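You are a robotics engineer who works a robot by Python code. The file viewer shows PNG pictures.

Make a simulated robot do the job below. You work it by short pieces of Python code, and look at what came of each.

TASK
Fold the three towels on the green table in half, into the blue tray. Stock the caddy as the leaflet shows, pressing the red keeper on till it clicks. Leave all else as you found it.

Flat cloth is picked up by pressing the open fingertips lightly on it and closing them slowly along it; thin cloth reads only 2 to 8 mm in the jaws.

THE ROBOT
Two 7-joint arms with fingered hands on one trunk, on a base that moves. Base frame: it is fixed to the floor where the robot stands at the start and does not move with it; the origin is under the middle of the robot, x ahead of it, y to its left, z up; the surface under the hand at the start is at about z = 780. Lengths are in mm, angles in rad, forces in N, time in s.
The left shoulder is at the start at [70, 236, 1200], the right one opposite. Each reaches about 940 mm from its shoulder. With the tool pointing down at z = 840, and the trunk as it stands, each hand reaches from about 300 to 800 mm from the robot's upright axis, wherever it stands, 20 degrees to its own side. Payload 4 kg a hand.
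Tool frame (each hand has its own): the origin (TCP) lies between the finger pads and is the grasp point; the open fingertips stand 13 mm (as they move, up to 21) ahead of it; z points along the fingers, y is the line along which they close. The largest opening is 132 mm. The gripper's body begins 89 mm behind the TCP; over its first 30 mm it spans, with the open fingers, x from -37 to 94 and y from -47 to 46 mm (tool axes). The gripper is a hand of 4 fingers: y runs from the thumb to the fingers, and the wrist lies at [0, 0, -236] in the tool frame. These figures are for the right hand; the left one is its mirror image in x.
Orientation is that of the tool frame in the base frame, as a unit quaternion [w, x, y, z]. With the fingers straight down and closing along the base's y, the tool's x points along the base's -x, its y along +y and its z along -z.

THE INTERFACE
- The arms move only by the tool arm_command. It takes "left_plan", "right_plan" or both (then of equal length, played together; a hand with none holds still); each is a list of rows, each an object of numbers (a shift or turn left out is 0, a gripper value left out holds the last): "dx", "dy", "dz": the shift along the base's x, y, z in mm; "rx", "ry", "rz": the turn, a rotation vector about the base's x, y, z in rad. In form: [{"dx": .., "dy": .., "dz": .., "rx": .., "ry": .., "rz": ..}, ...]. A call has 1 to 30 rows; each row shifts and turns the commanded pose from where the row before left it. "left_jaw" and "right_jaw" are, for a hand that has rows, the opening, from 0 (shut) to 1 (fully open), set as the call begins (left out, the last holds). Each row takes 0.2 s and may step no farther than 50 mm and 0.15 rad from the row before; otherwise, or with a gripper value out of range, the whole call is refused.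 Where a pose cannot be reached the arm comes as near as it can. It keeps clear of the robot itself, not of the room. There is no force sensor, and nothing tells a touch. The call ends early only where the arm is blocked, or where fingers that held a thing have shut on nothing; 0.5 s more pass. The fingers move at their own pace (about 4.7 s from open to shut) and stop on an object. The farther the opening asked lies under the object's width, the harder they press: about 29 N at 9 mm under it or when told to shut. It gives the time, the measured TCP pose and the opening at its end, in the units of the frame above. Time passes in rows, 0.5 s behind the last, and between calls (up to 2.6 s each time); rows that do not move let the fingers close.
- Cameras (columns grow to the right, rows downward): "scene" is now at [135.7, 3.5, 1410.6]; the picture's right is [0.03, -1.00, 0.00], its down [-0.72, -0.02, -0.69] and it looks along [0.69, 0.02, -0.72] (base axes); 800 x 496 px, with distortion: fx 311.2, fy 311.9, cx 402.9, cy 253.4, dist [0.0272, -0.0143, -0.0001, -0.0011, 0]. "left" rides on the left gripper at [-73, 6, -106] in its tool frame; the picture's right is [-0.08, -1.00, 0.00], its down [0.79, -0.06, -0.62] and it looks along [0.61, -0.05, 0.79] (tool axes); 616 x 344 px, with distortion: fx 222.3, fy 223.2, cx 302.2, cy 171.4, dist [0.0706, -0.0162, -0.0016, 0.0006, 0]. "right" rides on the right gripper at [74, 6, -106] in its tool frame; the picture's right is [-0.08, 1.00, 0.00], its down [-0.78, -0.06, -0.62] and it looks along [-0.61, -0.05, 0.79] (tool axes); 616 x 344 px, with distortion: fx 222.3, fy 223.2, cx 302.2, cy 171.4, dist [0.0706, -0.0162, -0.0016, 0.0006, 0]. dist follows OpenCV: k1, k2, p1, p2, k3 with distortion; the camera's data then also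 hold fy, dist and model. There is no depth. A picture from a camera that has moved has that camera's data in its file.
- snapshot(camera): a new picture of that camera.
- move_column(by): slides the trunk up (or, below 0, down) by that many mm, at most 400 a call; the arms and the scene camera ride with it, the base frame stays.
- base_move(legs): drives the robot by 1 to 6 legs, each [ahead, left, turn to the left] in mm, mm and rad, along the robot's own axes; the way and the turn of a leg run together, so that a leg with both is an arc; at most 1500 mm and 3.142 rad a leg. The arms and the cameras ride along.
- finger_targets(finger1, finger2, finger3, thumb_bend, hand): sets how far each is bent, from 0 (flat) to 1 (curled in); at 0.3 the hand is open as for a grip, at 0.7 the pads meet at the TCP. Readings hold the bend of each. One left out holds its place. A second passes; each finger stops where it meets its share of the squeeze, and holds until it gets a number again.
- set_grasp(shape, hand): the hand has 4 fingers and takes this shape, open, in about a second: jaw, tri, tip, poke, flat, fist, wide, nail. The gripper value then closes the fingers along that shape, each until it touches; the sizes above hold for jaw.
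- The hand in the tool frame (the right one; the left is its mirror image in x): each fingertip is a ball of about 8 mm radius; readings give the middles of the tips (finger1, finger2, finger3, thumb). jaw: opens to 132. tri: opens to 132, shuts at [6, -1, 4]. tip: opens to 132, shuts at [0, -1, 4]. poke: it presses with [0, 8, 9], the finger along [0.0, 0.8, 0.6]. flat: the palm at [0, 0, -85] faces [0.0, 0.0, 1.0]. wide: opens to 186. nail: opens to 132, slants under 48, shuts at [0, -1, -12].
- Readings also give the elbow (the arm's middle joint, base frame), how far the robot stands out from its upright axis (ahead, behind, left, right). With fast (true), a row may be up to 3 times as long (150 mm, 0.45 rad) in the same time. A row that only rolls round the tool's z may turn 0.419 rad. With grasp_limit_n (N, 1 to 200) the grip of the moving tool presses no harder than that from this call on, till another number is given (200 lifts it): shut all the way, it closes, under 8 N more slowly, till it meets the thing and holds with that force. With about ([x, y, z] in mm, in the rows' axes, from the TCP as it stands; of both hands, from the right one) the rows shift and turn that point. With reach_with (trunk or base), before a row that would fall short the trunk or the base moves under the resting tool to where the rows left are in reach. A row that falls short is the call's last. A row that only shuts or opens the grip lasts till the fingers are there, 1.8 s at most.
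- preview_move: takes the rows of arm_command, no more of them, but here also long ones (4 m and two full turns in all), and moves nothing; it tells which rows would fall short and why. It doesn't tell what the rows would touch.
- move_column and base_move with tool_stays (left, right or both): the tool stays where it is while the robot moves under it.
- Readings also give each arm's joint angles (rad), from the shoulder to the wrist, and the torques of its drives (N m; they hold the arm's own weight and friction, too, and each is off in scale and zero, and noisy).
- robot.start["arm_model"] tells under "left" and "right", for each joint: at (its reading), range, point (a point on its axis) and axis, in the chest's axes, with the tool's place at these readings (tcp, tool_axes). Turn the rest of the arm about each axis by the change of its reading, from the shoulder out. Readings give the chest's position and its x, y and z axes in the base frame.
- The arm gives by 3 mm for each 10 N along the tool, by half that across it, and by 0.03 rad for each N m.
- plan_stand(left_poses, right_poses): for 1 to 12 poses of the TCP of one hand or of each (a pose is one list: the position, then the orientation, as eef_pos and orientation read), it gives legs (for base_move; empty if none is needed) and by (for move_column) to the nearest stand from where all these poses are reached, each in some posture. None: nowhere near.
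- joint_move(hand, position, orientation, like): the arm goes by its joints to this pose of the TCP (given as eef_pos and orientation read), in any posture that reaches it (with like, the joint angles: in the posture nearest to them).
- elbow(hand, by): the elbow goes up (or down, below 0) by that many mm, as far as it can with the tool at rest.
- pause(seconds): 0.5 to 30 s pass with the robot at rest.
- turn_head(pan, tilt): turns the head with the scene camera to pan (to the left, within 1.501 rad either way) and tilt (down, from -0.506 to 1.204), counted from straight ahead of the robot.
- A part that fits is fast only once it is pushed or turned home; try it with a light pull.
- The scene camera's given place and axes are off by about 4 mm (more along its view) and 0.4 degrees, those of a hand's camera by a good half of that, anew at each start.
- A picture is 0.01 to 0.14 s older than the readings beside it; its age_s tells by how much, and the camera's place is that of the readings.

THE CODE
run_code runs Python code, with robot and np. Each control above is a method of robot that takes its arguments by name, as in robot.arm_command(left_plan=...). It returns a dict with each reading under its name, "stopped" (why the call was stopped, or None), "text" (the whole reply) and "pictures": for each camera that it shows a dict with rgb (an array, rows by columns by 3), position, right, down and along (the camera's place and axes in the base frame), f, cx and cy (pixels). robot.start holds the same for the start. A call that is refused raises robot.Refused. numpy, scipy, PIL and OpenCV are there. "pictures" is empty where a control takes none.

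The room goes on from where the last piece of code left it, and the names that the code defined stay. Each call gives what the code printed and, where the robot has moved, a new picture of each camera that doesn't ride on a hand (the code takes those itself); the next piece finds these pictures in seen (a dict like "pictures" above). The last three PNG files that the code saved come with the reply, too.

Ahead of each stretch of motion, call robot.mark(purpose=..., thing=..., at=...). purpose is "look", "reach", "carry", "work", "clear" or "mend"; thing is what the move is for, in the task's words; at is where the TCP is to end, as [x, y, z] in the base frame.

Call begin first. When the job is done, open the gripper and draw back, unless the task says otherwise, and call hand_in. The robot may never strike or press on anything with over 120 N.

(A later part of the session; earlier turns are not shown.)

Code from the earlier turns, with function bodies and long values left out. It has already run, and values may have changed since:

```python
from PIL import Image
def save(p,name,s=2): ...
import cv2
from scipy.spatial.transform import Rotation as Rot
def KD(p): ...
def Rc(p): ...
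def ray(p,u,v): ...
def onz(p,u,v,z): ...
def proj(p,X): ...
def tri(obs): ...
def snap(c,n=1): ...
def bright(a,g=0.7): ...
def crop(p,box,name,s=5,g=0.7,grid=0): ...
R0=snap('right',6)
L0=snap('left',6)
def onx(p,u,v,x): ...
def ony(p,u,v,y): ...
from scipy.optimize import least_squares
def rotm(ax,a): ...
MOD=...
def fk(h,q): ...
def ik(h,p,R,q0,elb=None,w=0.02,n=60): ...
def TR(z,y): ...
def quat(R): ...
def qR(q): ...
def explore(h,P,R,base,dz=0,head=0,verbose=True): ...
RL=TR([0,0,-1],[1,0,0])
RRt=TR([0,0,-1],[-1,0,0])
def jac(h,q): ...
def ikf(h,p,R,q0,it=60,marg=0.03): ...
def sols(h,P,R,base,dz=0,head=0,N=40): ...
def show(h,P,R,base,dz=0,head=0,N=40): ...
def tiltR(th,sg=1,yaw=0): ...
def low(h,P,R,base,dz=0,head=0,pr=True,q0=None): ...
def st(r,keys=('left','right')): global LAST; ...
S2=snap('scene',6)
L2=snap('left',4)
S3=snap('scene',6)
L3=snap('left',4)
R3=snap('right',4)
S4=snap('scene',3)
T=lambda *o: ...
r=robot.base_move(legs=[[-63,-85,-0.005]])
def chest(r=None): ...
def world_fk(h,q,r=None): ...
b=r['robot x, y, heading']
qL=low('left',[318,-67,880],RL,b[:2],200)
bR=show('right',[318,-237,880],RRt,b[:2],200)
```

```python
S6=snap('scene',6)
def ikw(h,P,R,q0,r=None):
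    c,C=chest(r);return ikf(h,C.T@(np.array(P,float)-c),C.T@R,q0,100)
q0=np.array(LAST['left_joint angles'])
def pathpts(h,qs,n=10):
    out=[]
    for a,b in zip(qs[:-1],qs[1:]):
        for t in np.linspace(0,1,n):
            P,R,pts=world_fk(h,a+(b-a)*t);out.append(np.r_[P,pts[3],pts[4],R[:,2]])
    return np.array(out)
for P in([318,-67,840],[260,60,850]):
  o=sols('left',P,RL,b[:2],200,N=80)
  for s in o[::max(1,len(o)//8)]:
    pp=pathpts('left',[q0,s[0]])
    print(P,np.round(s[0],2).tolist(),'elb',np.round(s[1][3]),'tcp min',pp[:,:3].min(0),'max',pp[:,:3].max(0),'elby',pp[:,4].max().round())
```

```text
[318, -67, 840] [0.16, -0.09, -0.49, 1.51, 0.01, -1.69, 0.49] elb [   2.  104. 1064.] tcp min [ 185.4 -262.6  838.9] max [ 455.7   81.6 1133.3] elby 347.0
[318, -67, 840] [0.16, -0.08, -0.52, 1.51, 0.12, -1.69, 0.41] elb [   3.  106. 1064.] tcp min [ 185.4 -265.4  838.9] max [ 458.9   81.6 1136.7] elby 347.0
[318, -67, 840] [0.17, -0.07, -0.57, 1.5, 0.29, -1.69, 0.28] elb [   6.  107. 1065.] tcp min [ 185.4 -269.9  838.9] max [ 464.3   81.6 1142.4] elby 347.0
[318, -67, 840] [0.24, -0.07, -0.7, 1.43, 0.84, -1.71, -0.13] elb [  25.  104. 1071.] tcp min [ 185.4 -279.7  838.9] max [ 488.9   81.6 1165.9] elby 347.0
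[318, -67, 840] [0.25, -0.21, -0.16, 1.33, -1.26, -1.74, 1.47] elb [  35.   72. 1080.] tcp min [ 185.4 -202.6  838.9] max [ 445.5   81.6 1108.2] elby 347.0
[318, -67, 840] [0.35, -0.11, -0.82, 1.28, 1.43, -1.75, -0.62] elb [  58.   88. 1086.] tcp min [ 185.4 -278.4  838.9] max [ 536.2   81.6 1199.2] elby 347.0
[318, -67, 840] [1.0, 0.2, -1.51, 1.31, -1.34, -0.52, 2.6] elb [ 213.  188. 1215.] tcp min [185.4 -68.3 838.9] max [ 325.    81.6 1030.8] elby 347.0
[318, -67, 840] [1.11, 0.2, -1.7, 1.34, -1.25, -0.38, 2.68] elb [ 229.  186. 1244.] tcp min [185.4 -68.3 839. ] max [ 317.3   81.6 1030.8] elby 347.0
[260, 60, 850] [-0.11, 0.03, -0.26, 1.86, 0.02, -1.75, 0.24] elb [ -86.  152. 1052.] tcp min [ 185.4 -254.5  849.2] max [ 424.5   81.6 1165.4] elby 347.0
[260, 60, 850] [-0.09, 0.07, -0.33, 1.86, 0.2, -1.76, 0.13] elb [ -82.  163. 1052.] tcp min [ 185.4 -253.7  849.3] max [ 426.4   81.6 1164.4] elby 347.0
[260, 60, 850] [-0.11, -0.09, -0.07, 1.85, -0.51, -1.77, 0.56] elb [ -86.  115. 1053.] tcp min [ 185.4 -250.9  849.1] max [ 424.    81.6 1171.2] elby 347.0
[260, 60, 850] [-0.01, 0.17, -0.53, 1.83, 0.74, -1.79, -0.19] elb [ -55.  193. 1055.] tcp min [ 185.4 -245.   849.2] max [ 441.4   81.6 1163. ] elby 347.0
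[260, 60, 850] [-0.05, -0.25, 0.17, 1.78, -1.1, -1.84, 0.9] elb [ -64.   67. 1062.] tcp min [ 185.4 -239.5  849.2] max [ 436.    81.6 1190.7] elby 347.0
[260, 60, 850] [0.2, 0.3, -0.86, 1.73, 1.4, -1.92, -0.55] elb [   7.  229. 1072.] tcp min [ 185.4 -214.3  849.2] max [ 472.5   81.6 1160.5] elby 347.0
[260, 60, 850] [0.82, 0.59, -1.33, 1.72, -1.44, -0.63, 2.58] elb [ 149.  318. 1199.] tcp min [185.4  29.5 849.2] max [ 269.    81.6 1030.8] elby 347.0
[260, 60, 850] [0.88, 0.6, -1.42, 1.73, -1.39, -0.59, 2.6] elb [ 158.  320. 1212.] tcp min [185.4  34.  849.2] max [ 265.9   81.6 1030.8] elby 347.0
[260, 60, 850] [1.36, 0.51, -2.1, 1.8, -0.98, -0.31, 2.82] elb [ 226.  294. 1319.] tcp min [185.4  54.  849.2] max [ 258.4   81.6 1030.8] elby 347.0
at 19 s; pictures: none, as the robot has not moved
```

```python
Rl0=qR(LAST['left_orientation'])
for Pm in([260,60,930],[280,40,880]):
  qa,e=ikw('left',Pm,Rl0,q0);print(np.round(qa,2).tolist(),e)
  for P in([318,-67,860],[290,0,860]):
    o=sols('left',P,RL,b[:2],200,N=100)
    o=[s for s in o if s[0][5]<-1.5 and s[0][4]<0.1]
    o.sort(key=lambda s:s[0][4])
    for s in o[::max(1,len(o)//3)]:
        pp=pathpts('left',[qa,s[0]])
        print(' ',P,np.round(s[0],2).tolist(),'tcp min',pp[:,:3].min(0),'max',pp[:,:3].max(0),'elby',pp[:,4].max().round())
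```

```text
[1.51, 0.56, -2.04, 1.97, -1.13, -0.23, -1.77] 0.004826928486375547
  [318, -67, 860] [0.21, -0.27, -0.11, 1.42, -1.18, -1.82, 1.34] tcp min [ 260.  -223.1  859. ] max [ 426.9   60.  1046.2] elby 308.0
  [318, -67, 860] [0.16, -0.17, -0.29, 1.52, -0.62, -1.76, 0.93] tcp min [ 260.  -245.3  858.9] max [ 422.3   60.  1040.9] elby 308.0
  [318, -67, 860] [0.15, -0.1, -0.47, 1.56, -0.07, -1.75, 0.55] tcp min [ 260.  -254.   858.9] max [ 431.5   60.  1043.6] elby 308.0
  [318, -67, 860] [0.16, -0.08, -0.51, 1.56, 0.08, -1.75, 0.44] tcp min [ 260.  -255.6  858.9] max [ 436.7   60.  1045.4] elby 308.0
  [290, 0, 860] [0.11, -0.37, 0.2, 1.58, -1.42, -1.96, 1.25] tcp min [ 260.  -235.7  859. ] max [ 433.1   60.  1100.9] elby 308.0
  [290, 0, 860] [0.04, -0.21, -0.05, 1.68, -0.9, -1.83, 0.95] tcp min [ 260.  -245.7  859.1] max [ 413.4   60.  1069.4] elby 308.0
  [290, 0, 860] [0.02, -0.03, -0.35, 1.75, -0.1, -1.78, 0.44] tcp min [ 260.  -252.   859.1] max [ 414.9   60.  1055.1] elby 308.0
  [290, 0, 860] [0.03, 0.0, -0.41, 1.75, 0.09, -1.78, 0.33] tcp min [ 260.  -250.8  859. ] max [ 420.3   60.  1054.1] elby 308.0
[1.41, 0.46, -2.06, 1.78, -1.06, -0.25, -1.85] 0.11091800889582556
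  [318, -67, 860] [0.25, -0.32, -0.0, 1.34, -1.43, -1.89, 1.51] tcp min [ 279.9 -220.8  858.9] max [ 420.7   40.  1017.9] elby 277.0
  [318, -67, 860] [0.16, -0.18, -0.27, 1.51, -0.69, -1.77, 0.98] tcp min [ 279.9 -252.1  858.9] max [ 409.3   40.  1003.9] elby 277.0
  [318, -67, 860] [0.15, -0.1, -0.45, 1.56, -0.14, -1.75, 0.59] tcp min [ 279.9 -261.8  859. ] max [ 419.5   40.  1004.8] elby 277.0
  [290, 0, 860] [0.11, -0.37, 0.19, 1.58, -1.42, -1.96, 1.25] tcp min [ 279.9 -251.2  859. ] max [ 418.8   40.  1063.3] elby 277.0
  [290, 0, 860] [0.03, -0.19, -0.08, 1.69, -0.83, -1.82, 0.9] tcp min [ 279.9 -260.   859.1] max [ 400.3   40.  1030.2] elby 277.0
  [290, 0, 860] [0.01, -0.05, -0.31, 1.74, -0.19, -1.78, 0.5] tcp min [ 279.9 -262.2  859.1] max [ 403.4   40.  1017.3] elby 277.0
  [290, 0, 860] [0.03, 0.01, -0.42, 1.75, 0.09, -1.78, 0.32] tcp min [ 279.9 -259.2  859. ] max [ 412.    40.  1014.7] elby 277.0
at 19 s; pictures: none, as the robot has not moved
```

```python
qT=low('left',[318,-67,870],RL,b[:2],200)
qT,e=ikw('left',[318,-67,870],RL,qT)
rgL=MOD['left']['rng']
P0=np.array(LAST['left_eef_pos']);P1=np.array([318,-67,870.])
def cost(qm6):
    qm=np.r_[qm6,-0.3]
    pp=pathpts('left',[q0,qm,qT],8)
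    d=np.diff(pp[:,:3],axis=0)
    return np.r_[d.ravel(),np.maximum(0,pp[:,4]-350),np.maximum(0,880-pp[:-1,2])]
best=None
for t in(0.3,0.5,0.7):
    x0=(q0+(qT-q0)*t)[:6]
    s=least_squares(cost,x0,bounds=(rgL[:6,0]+.1,rgL[:6,1]-.1))
    print(s.cost,np.round(s.x,2).tolist())
    if best is None or s.cost<best.cost:best=s
qM=np.r_[best.x,-0.3]
for row in pathpts('left',[q0,qM,qT],6): print(row[:9],np.round(row[9:],2).tolist())
```

```text
left err 0 mg 0.23(j6) [0.18, -0.07, -0.55, 1.58, 0.2, -1.78, 0.36] elb [   8.  109. 1065.] J5 [ 246.  -40. 1090.]
4706.116649680129 [0.55, 0.52, -1.46, 2.13, -1.37, -1.91]
4706.116649646123 [0.55, 0.52, -1.46, 2.13, -1.37, -1.91]
4706.116649602722 [0.55, 0.52, -1.46, 2.13, -1.37, -1.91]
[ 185.4   81.6 1030.8  204.8  346.8 1430.8  197.7   78.4 1344.7] [-0.0, 0.01, -1.0]
[ 219.5   41.9  994.8  211.7  335.9 1366.4  196.8   62.1 1300.9] [0.19, -0.07, -0.98]
[ 244.3    9.1  970.4  203.3  325.1 1300.6  188.7   47.  1256.7] [0.38, -0.13, -0.92]
[ 258.9   -9.6  955.7  179.4  314.3 1237.1  173.6   33.5 1213.1] [0.55, -0.13, -0.82]
[ 261.6  -10.8  948.4  140.7  303.7 1179.7  151.6   22.2 1170.7] [0.7, -0.07, -0.71]
[ 249.8    4.7  947.1   88.8  293.3 1131.9  122.5   13.4 1130.1] [0.8, 0.06, -0.6]
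[ 249.8    4.7  947.1   88.8  293.3 1131.9  122.5   13.4 1130.1] [0.8, 0.06, -0.6]
[ 277.7  -26.2  945.3   80.   256.4 1110.   153.9  -14.6 1133. ] [0.72, 0.19, -0.67]
[ 301.2  -49.9  940.1   66.8  219.2 1092.   184.5  -33.5 1134.3] [0.58, 0.25, -0.78]
[ 319.   -64.3  927.9   49.9  182.  1078.4  212.2  -42.8 1129.6] [0.39, 0.23, -0.89]
[ 326.8  -69.1  905.3   30.1  145.2 1069.4  234.   -43.9 1115.6] [0.19, 0.14, -0.97]
[ 318.   -67.   870.     8.3  109.3 1065.1  246.1  -40.  1090.3] [0.0, -0.0, -1.0]
at 19 s; pictures: none, as the robot has not moved
```

```python
from scipy.spatial.transform import Slerp
CMD={}
def sync(r=None,hs=('left','right')):
    r=r or LAST
    for h in hs: CMD[h]=(np.array(r[h+'_eef_pos'],float),qR(r[h+'_orientation']))
def interp(h,wps,ns):
    p,R=CMD[h];out=[]
    for (P,RR),n in zip(wps,ns):
        P=p if P is None else np.array(P,float);RR=R if RR is None else RR
        rv=Rot.from_matrix(RR@R.T).as_rotvec()
        for i in range(1,n+1): out.append((p+(P-p)*i/n,Rot.from_rotvec(rv*i/n).as_matrix()@R))
        p,R=P,RR
    return out
def need(h,wps,step,rstep):
    p,R=CMD[h];ns=[]
    for k,(P,RR) in enumerate(wps):
        P=p if P is None else np.array(P,float);RR=R if RR is None else RR
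        s=step[k] if hasattr(step,'__len__') else step
        ns.append(max(1,int(np.ceil(max(np.linalg.norm(P-p)/s,Rot.from_matrix(RR@R.T).magnitude()/rstep)-1e-9))));p,R=P,RR
    return ns
def torows(h,poses):
    p,R=CMD[h];rows=[]
    for P,RR in poses:
        d=P-p;rv=Rot.from_matrix(RR@R.T).as_rotvec()
        rows.append(dict(dx=float(d[0]),dy=float(d[1]),dz=float(d[2]),rx=float(rv[0]),ry=float(rv[1]),rz=float(rv[2])));p,R=P,RR
    return rows
def play(poses,jaw=None,preview=False,quiet=False,**kw):
    n=len(next(iter(poses.values())))
    if preview:
        r=robot.preview_move(**{h+'_plan':torows(h,ps[:30]) for h,ps in poses.items()});print(r['text']);return r
    for i in range(0,n,30):
        a={h+'_plan':torows(h,ps[i:i+30]) for h,ps in poses.items()}
        if jaw is not None and i==0:
            for h in poses:
                j=jaw.get(h) if isinstance(jaw,dict) else jaw
                if j is not None:a[h+'_jaw']=float(j)
        r=robot.arm_command(**a,**kw)
        for h,ps in poses.items():CMD[h]=ps[min(i+29,n-1)]
        if r['stopped'] or 'short' in r['text']:
            print(r['text']);st(r,tuple(poses));sync(r,tuple(poses));raise RuntimeError('stopped')
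    global LAST
    LAST=r
    if not quiet:
        st(r,tuple(poses))
        for h in poses: print('   err',h,np.array(r[h+'_eef_pos'])-CMD[h][0],np.round(Rot.from_matrix(qR(r[h+'_orientation'])@CMD[h][1].T).as_rotvec(),3).tolist())
    return r
def go(left=None,right=None,step=40,rstep=0.13,hold=0,**kw):
    W={h:w for h,w in(('left',left),('right',right)) if w is not None}
    ns=np.max([need(h,w,step,rstep) for h,w in W.items()],0)
    poses={h:interp(h,w,ns) for h,w in W.items()}
    for h in poses: poses[h]+= [poses[h][-1]]*hold
    return play(poses,**kw)
sync()
go(right=[([318,-237,870],RRt)],preview=True)
robot.mark(purpose='reach',thing='pink towel',at=[318,-237,870])
r=go(right=[([318,-237,870],RRt)],jaw=0.45)
print(r['text'])
```

```text
every row is in reach
right fingertips at the last pose, as now bent (base frame): [[244.0, -259.0, 866.0], [244.0, -236.0, 866.0], [244.0, -213.0, 866.0], [393.0, -236.0, 867.0]]
stopped None t 22.5 base [-148.2, -85.6, -0.005] chest [-144.8, -84.1, 1400.1] out [550.0, 290.0, 510.0, 450.0]
  right [318.6, -235.7, 870.9] [-0.001, -0.706, 0.708, 0.0] open 58.9 elb [239.0, -450.0, 1352.0] 
     q [1.477, 0.456, -2.161, 1.688, -0.951, -0.155, -0.363] tq [23.58, -0.84, 6.37, 0.02, -0.08, -0.1, 0.2]
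   err right [0.6 1.3 0.9] [-0.001, 0.001, -0.003]
clock: 22.5
left_eef_pos: [189.2, 84.3, 1028.6]
left_orientation: [-0.004, 0.002, 1.0, 0.003]
left_opening: 131.8
left_shape: jaw
left_bend: [0.3, 0.3, 0.3, 0.3]
left_fingertips: [[-22.4, 73.5, 4.9], [0.0, 73.8, 5.2], [22.5, 74.8, 5.0], [-0.4, -76.0, 4.4]]
left_joint angles: [1.717, 0.693, -1.979, 2.403, -1.279, -0.145, -1.477]
left_joint torques: [13.3, 0.0, 2.82, 0.86, -0.08, 0.08, 0.16]
left_elbow: [205.8, 349.1, 1430.0]
right_eef_pos: [318.6, -235.7, 870.9]
right_orientation: [-0.001, -0.706, 0.708, 0.0]
right_opening: 58.9
right_shape: jaw
right_bend: [0.52, 0.52, 0.52, 0.52]
right_fingertips: [[22.7, 37.1, 5.8], [0.5, 36.4, 6.1], [-22.4, 36.9, 5.2], [-0.4, -38.7, 4.9]]
right_joint angles: [1.477, 0.456, -2.161, 1.688, -0.951, -0.155, -0.363]
right_joint torques: [23.58, -0.84, 6.37, 0.02, -0.08, -0.1, 0.2]
right_elbow: [239.0, -450.0, 1352.0]
right joints allow a turn about the tool's z of: [3.665, -2.793]
trunk travel left (down, up): [-879.0, 61.0]
robot x, y, heading: [-148.2, -85.6, -0.005]
stands out: [550.0, 290.0, 510.0, 450.0]
chest position: [-144.8, -84.1, 1400.1]
chest axes: [[1.0, -0.004, -0.0037], [0.004, 1.0, -0.0001], [0.0037, 0.0001, 1.0]]
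head pan, tilt: [0.0, 0.901]
at 23 s; pictures: scene
```

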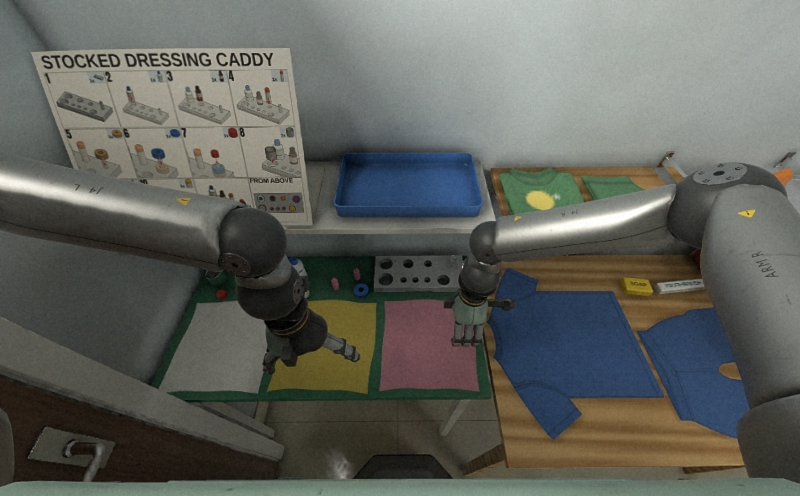

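```python
S7=snap('scene',6);R7=snap('right',4)
def jm(h,q=None,P=None,R=None):
    if P is None:P,R,_=world_fk(h,q)
    r=robot.joint_move(hand=h,position=[float(x) for x in P],orientation=[float(x) for x in quat(R)],like=[float(x) for x in q])
    st(r,(h,));CMD[h]=(np.array(P,float),R)
    if r['stopped']: sync(r,(h,)); print(r['text'])
    return r
robot.mark(purpose='reach',thing='pink towel',at=[318,-67,870])
r=jm('left',qM)
```

```text
stopped None t 26.1 base [-148.2, -85.6, -0.005] chest [-145.6, -84.4, 1399.5] out [550.0, 290.0, 450.0, 450.0]
  left [251.8, 6.1, 946.8] [-0.336, 0.64, -0.625, 0.297] open 131.8 elb [90.8, 297.1, 1131.9] 
     q [0.553, 0.522, -1.466, 2.14, -1.344, -1.909, -0.319] tq [7.73, 1.34, 1.34, 5.76, 0.21, -0.8, 0.06]
at 26 s; pictures: scene
```

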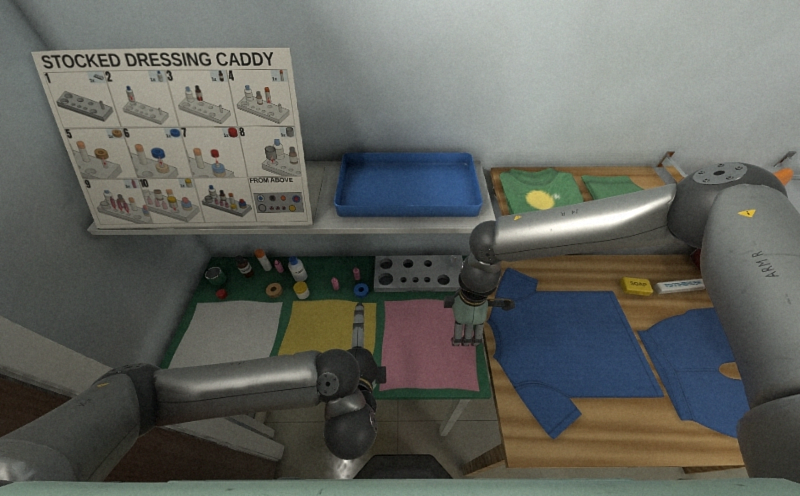

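```python
S8=snap('scene',10);L8=snap('left',6)
crop(S8,(185,235,485,315),'a.png',6,0.55,20);crop(L8,(0,0,616,344),'b.png',3,0.55,20)
crop(S8,(320,140,510,240),'c.png',8,0.7,10)
r=jm('left',qT,[318,-67,870],RL)
```

```text
stopped None t 28.6 base [-148.2, -85.6, -0.005] chest [-145.4, -85.2, 1398.8] out [550.0, 290.0, 300.0, 450.0]
  left [318.2, -67.3, 870.2] [0.0, 0.705, 0.709, 0.0] open 131.8 elb [6.1, 111.1, 1063.0] 
     q [0.171, -0.066, -0.546, 1.602, 0.15, -1.784, 0.41] tq [9.99, -5.65, -3.38, 7.52, 0.03, 0.06, 0.14]
at 29 s; pictures: scene, a.png, b.png, c.png
```

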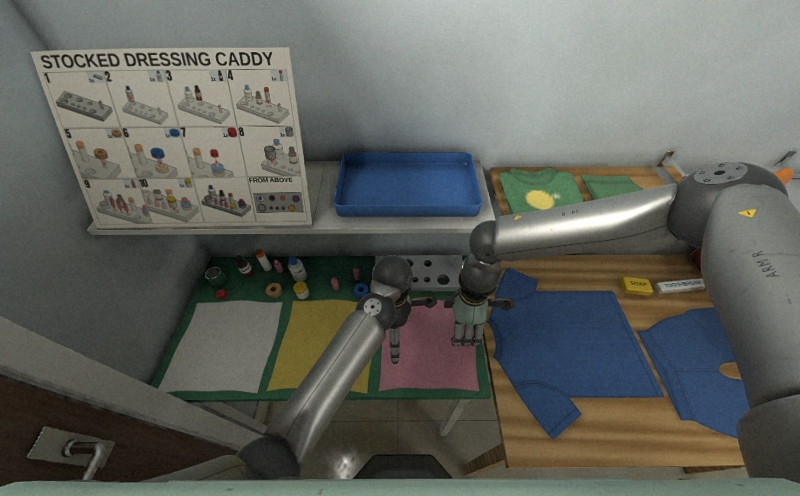

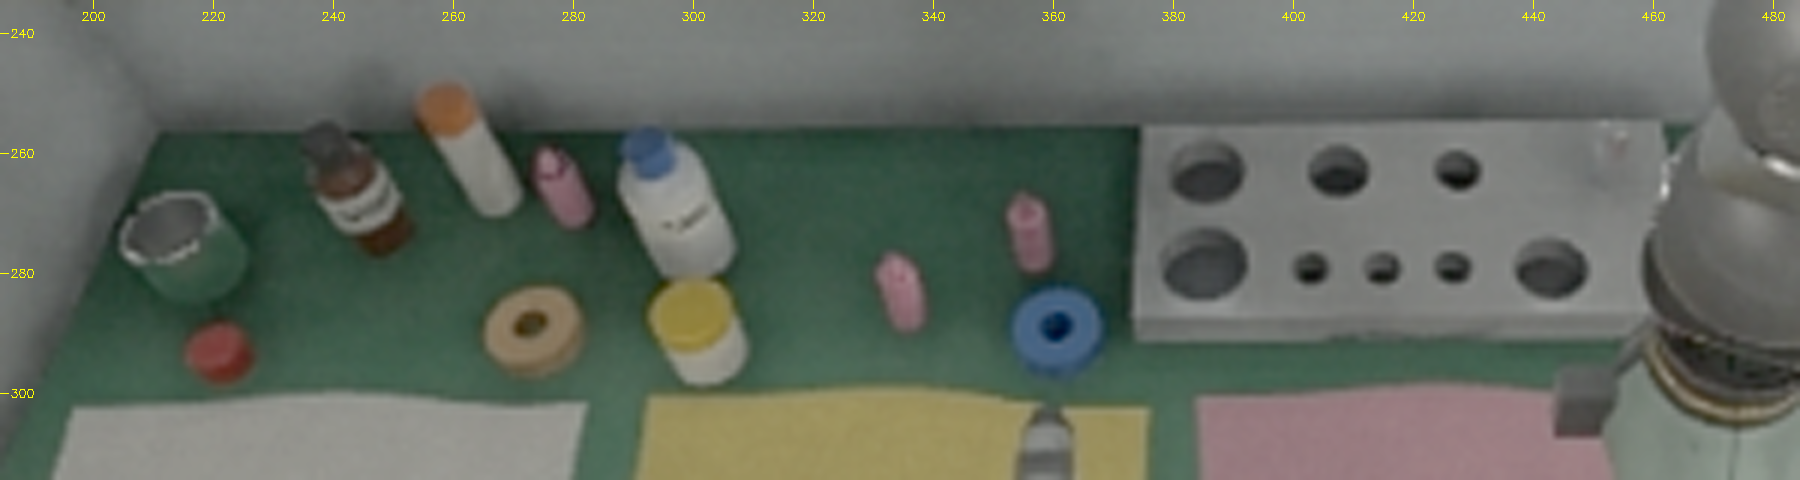

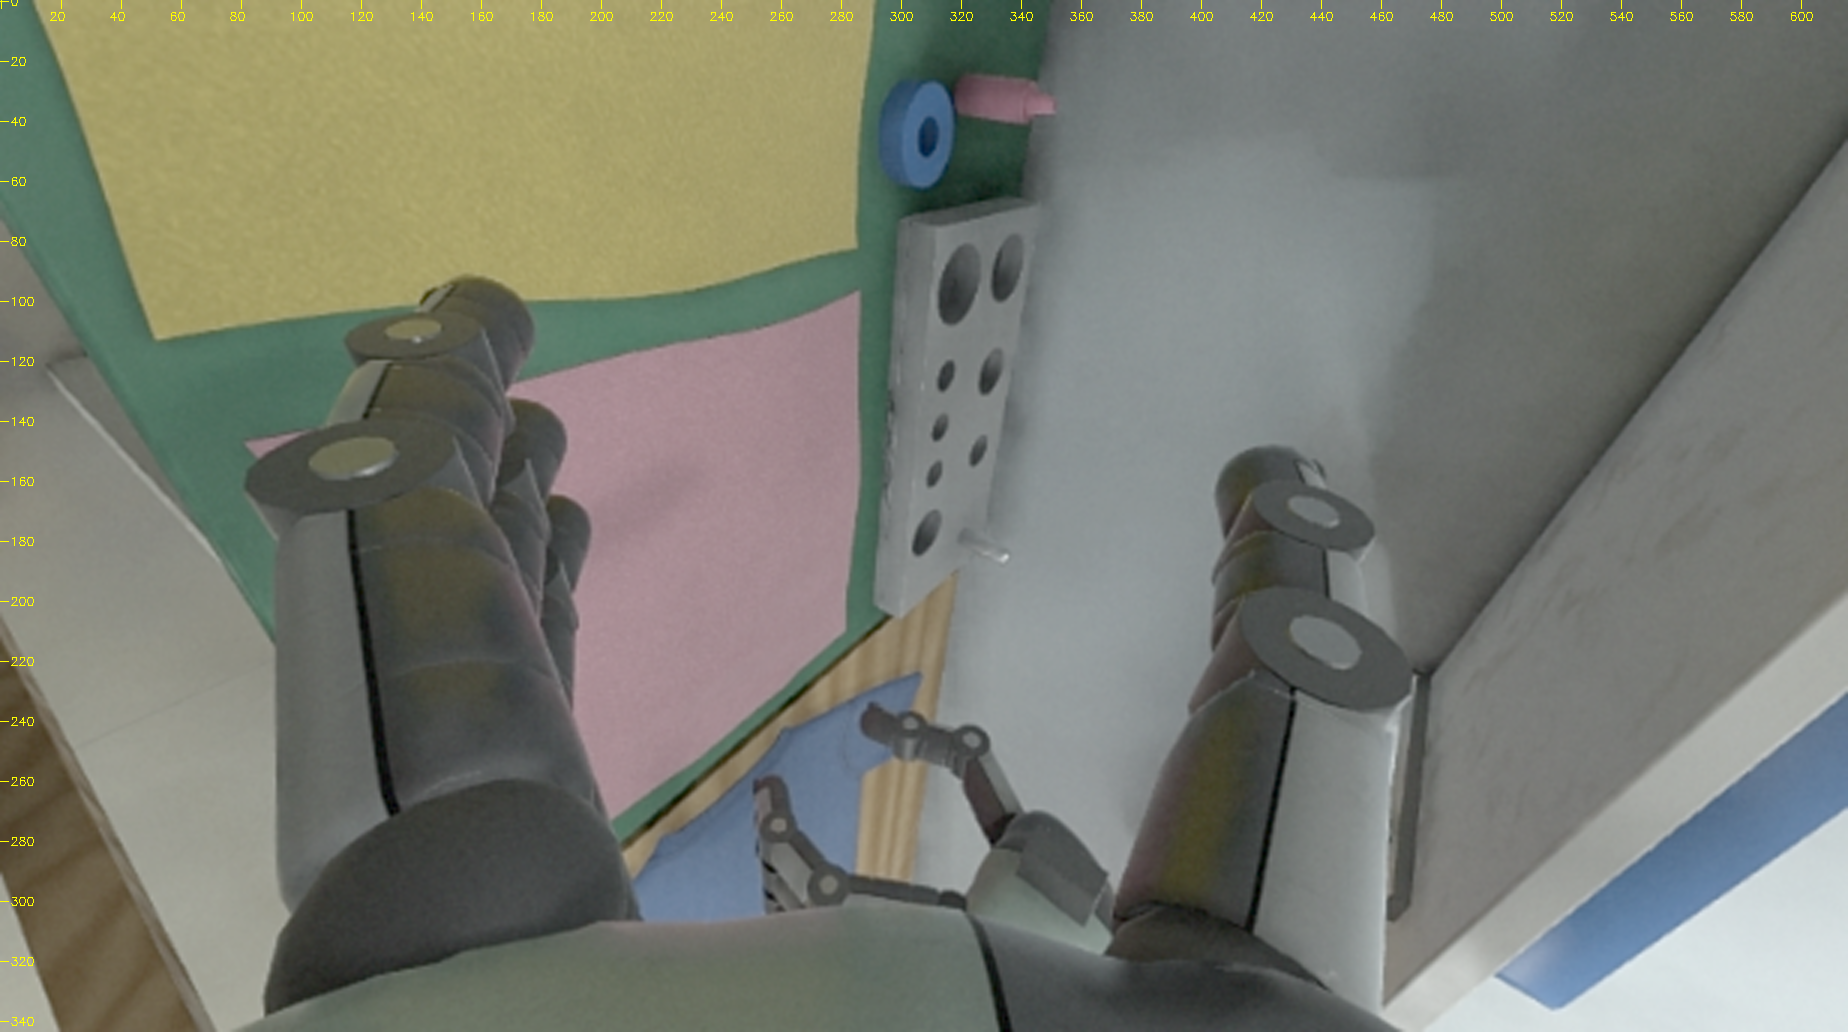

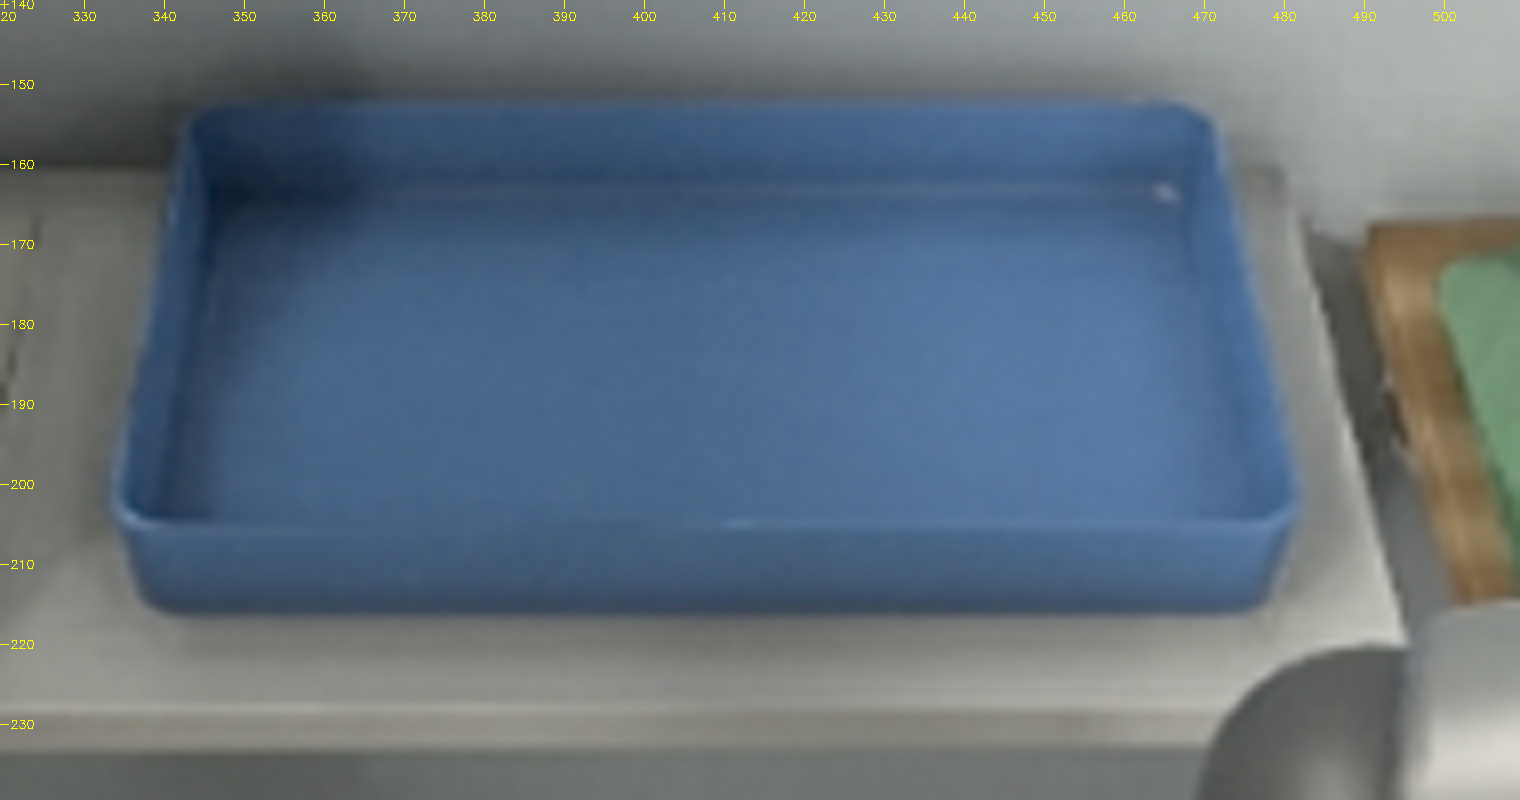

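```python
L9=snap('left',4);R9=snap('right',4);S9=snap('scene',4)
crop(L9,(0,0,616,344),'a.png',3,0.6,20);crop(R9,(0,0,616,344),'b.png',3,0.6,20)
for z in(1140,):
  print('shelf front',onz(S8,400,228.5,z),onz(S8,479,161,z))
  a=onz(S8,410,216,z);print('tray bottom near',a,onz(S8,338,213,z),onz(S8,478,213,z))
  rim=onx(S8,410,205,a[0]-4);print('rim',rim)
  print('rim',[onz(S8,u,v,rim[2]) for u,v in((334,200),(482,200),(343,156),(471.5,156),(410,152))])
  print('floor',[onz(S8,u,v,z+3) for u,v in((346,165),(467,165),(410,163.5))])
print([onz(S8,u,v,779) for u,v in((383.7,301),(379,388),(477.5,390))])
```

```text
shelf front [ 409.4  -81.1 1140. ] [ 632.9 -275.2 1140. ]
tray bottom near [ 444.6 -102.  1140. ] [ 454.    49.3 1140. ] [ 452.7 -245.2 1140. ]
rim [ 440.6 -101.3 1174.7]
rim [array([ 455.7,   51.8, 1174.7]), array([ 454.3, -247. , 1174.7]), array([ 604.5,   50.4, 1174.7]), array([ 603.3, -246.6, 1174.7]), array([ 620. , -104.7, 1174.7])]
floor [array([ 614.3,   49.1, 1143. ]), array([ 613.1, -242.6, 1143. ]), array([ 619.9, -105.2, 1143. ])]
[array([448.2, -29.4, 779. ]), array([201.6, -26.2, 779. ]), array([ 195.8, -272.3,  779. ])]
at 29 s; pictures: a.png, b.png
```

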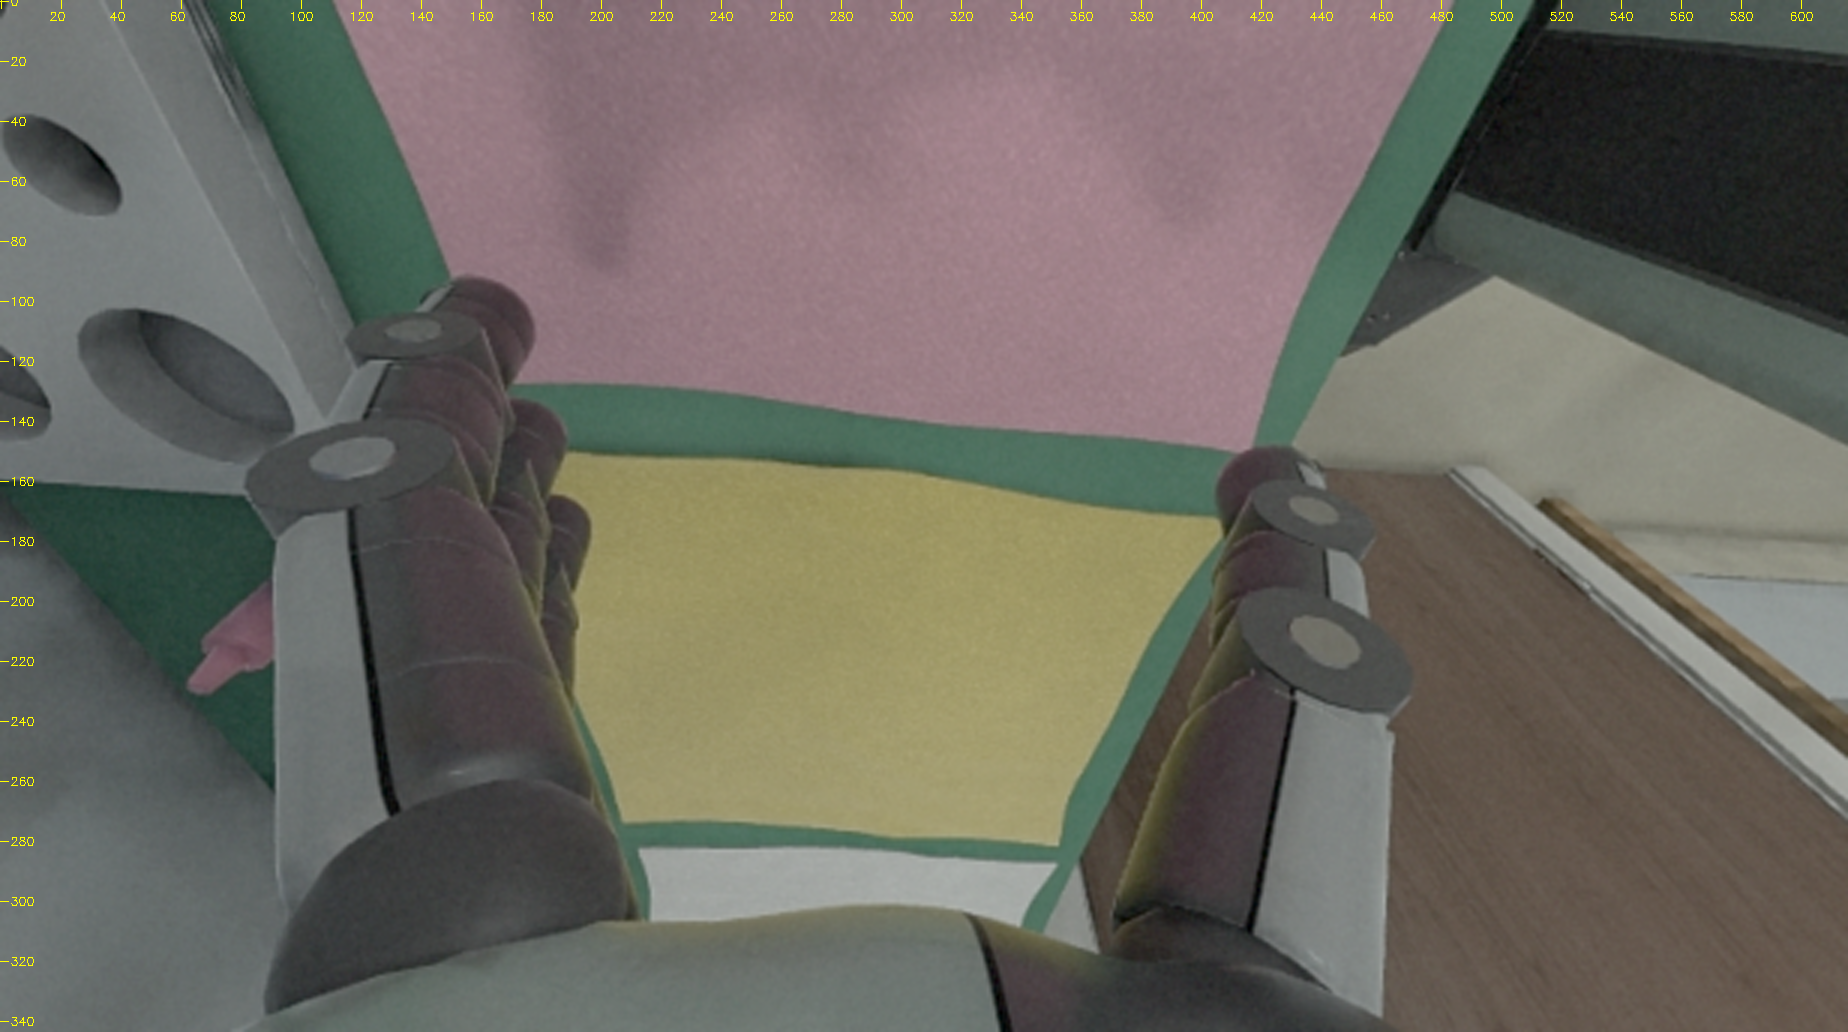

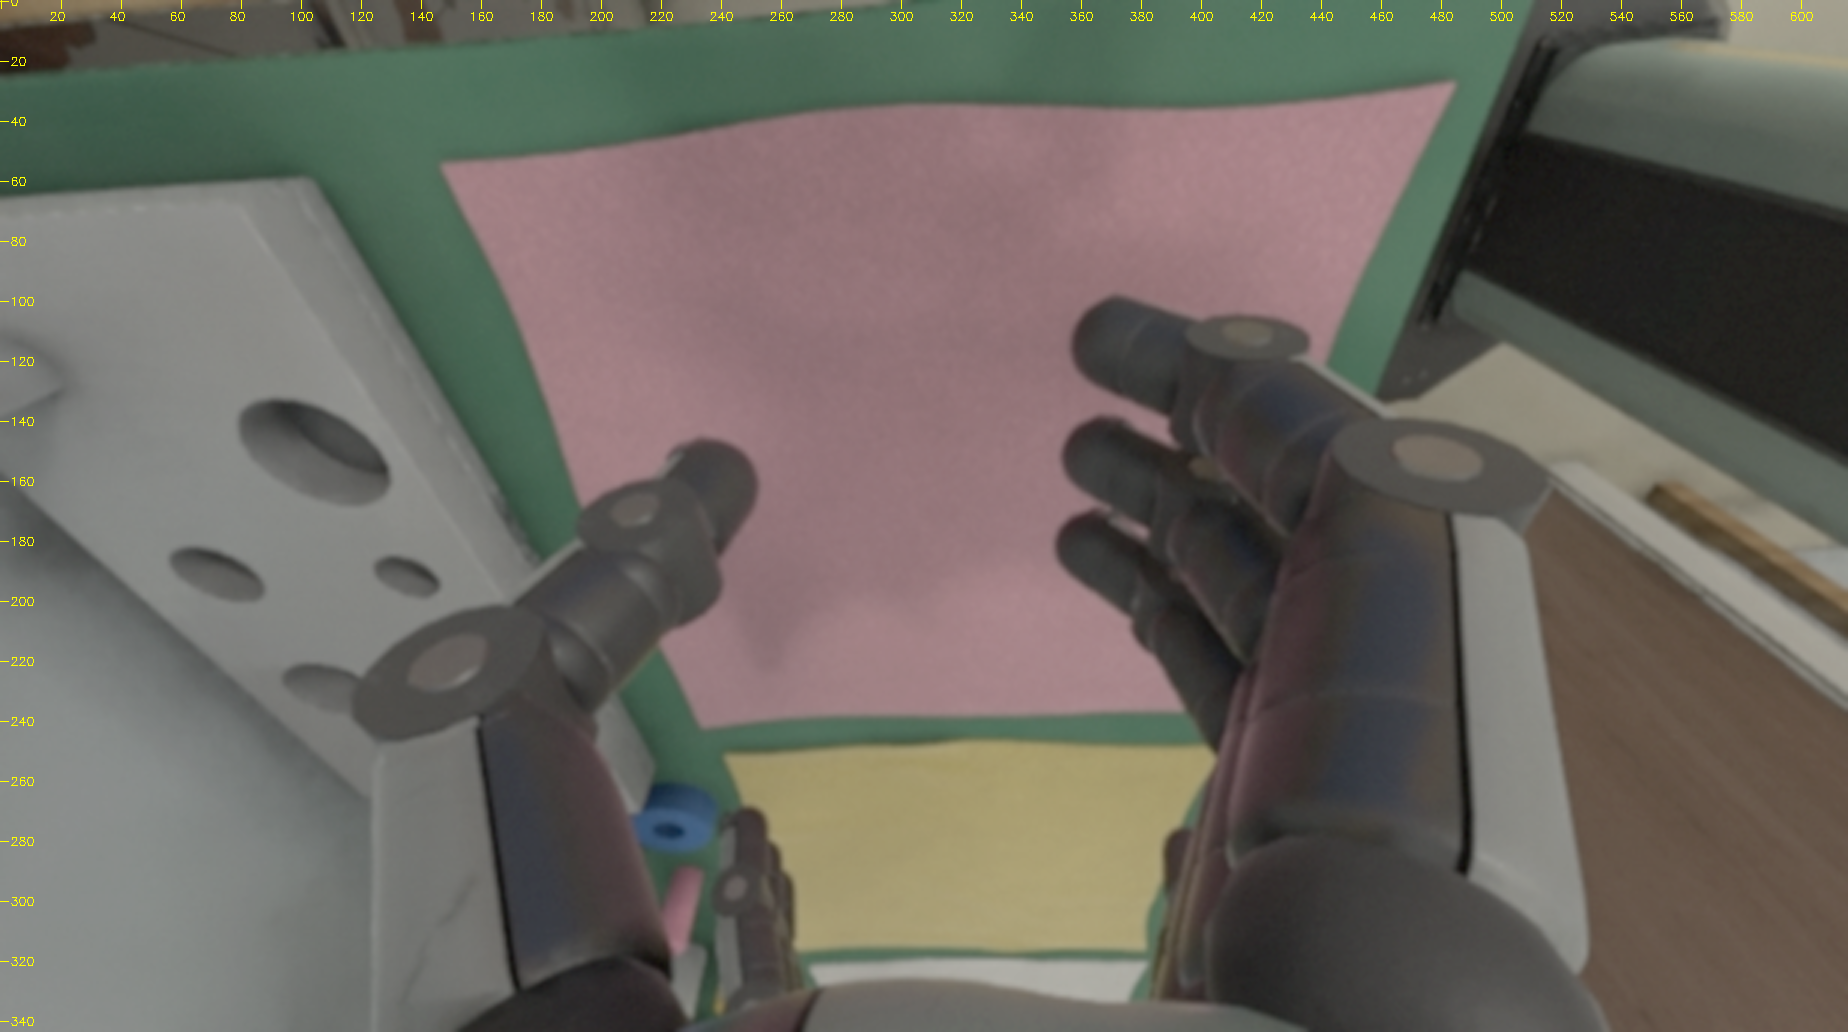

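```python
for z in(778,783):
    print('z',z)
    print(' R',[onz(R9,u,v,z) for u,v in((146.5,54),(485,27),(233.5,242),(170,100),(450,100),(442,118),(192,163))])
    print(' L',[onz(L9,u,v,z) for u,v in((149.5,91),(135,52),(111,0),(433,97),(452,58),(484,0),(417,148),(290,138))])
print(T((R9,146.5,54),(R0,105,161),(R3,183.5,143)),T((R9,485,27),(R3,126,16)),T((R9,233.5,242),(R0,268.7,152.5),(R3,284,137.6)))
print(T((L8,51.5,113),(L2,468.3,198),(L3,397.5,112)),T((L8,81,146.5),(L2,501,195),(L3,415.3,110)))
```

```text
z 778
 R [array([ 437.3, -280.9,  778. ]), array([ 181.2, -277. ,  778. ]), array([437.6, -31.4, 778. ]), array([ 436. , -244.9,  778. ]), array([ 187.7, -224.4,  778. ]), array([ 189.2, -207.6,  778. ]), array([ 443.7, -176.6,  778. ])]
 L [array([449.6, -63. , 778. ]), array([450. , -92.4, 778. ]), array([ 453.5, -123.1,  778. ]), array([203.3, -78.6, 778. ]), array([ 202.8, -109. ,  778. ]), array([ 199.7, -144.2,  778. ]), array([195.7, -26.8, 778. ]), array([327. , -28.4, 778. ])]
z 783
 R [array([ 434.2, -281.6,  783. ]), array([ 184.5, -277.8,  783. ]), array([434.4, -38.4, 783. ]), array([ 432.9, -246.6,  783. ]), array([ 190.8, -226.5,  783. ]), array([ 192.3, -210.2,  783. ]), array([ 440.4, -179.9,  783. ])]
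 L [array([446.4, -65. , 783. ]), array([446.8, -93.7, 783. ]), array([ 450.3, -123.6,  783. ]), array([206.4, -80.2, 783. ]), array([ 205.8, -109.8,  783. ]), array([ 202.8, -144.1,  783. ]), array([199. , -29.7, 783. ]), array([327. , -31.3, 783. ])]
([437.1, -282.4, 785.4], [[-6.2, -0.3], [-1.7, -1.4], [0.9, -0.6]]) ([187.5, -278.5, 787.4], [[-0.1, 0.1], [-0.1, -0.0]]) ([439.1, -34.5, 781.9], [[-2.3, 1.1], [-0.7, -1.4], [0.4, -0.5]])
([182.8, 5.8, 780.0], [[-10.9, -6.9], [3.2, 0.4], [2.4, -0.9]]) ([187.6, -22.2, 778.9], [[-9.1, -5.4], [3.4, 0.9], [2.6, -0.9]])
at 29 s; pictures: none, as the robot has not moved
```

```python
def tips(h,r=None):
    r=r or LAST
    return np.array(r[h+'_eef_pos'])+np.array(r[h+'_fingertips'])@qR(r[h+'_orientation']).T
def overlay(p,pts,rad,name,box=None,s=4,g=0.6):
    H,W=p['rgb'].shape[:2];box=box or(0,0,W,H);x0,y0,x1,y1=box
    a=cv2.resize(bright(p['rgb'][y0:y1,x0:x1],g),None,fx=s,fy=s,interpolation=cv2.INTER_CUBIC)
    for X in pts:
        d=X-p['position'];d/=np.linalg.norm(d);e1=np.cross(d,[.3,.5,.8]);e1/=np.linalg.norm(e1);e2=np.cross(d,e1)
        t=np.linspace(0,2*np.pi,24)[:,None];uv=proj(p,X+rad*(np.cos(t)*e1+np.sin(t)*e2))
        cv2.polylines(a,[np.round((uv-[x0,y0]+.5)*s).astype(np.int32)],False,(0,255,255),1)
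    Image.fromarray(a).save(name)
overlay(L9,np.r_[tips('left'),tips('right')],8,'a.png',(110,70,490,230),5)
overlay(R9,np.r_[tips('left'),tips('right')],8,'b.png',(190,80,450,320),5)
overlay(S9,np.r_[tips('left'),tips('right')],8,'c.png',(360,280,520,380),8)
```

```text
at 29 s; pictures: a.png, b.png, c.png
```

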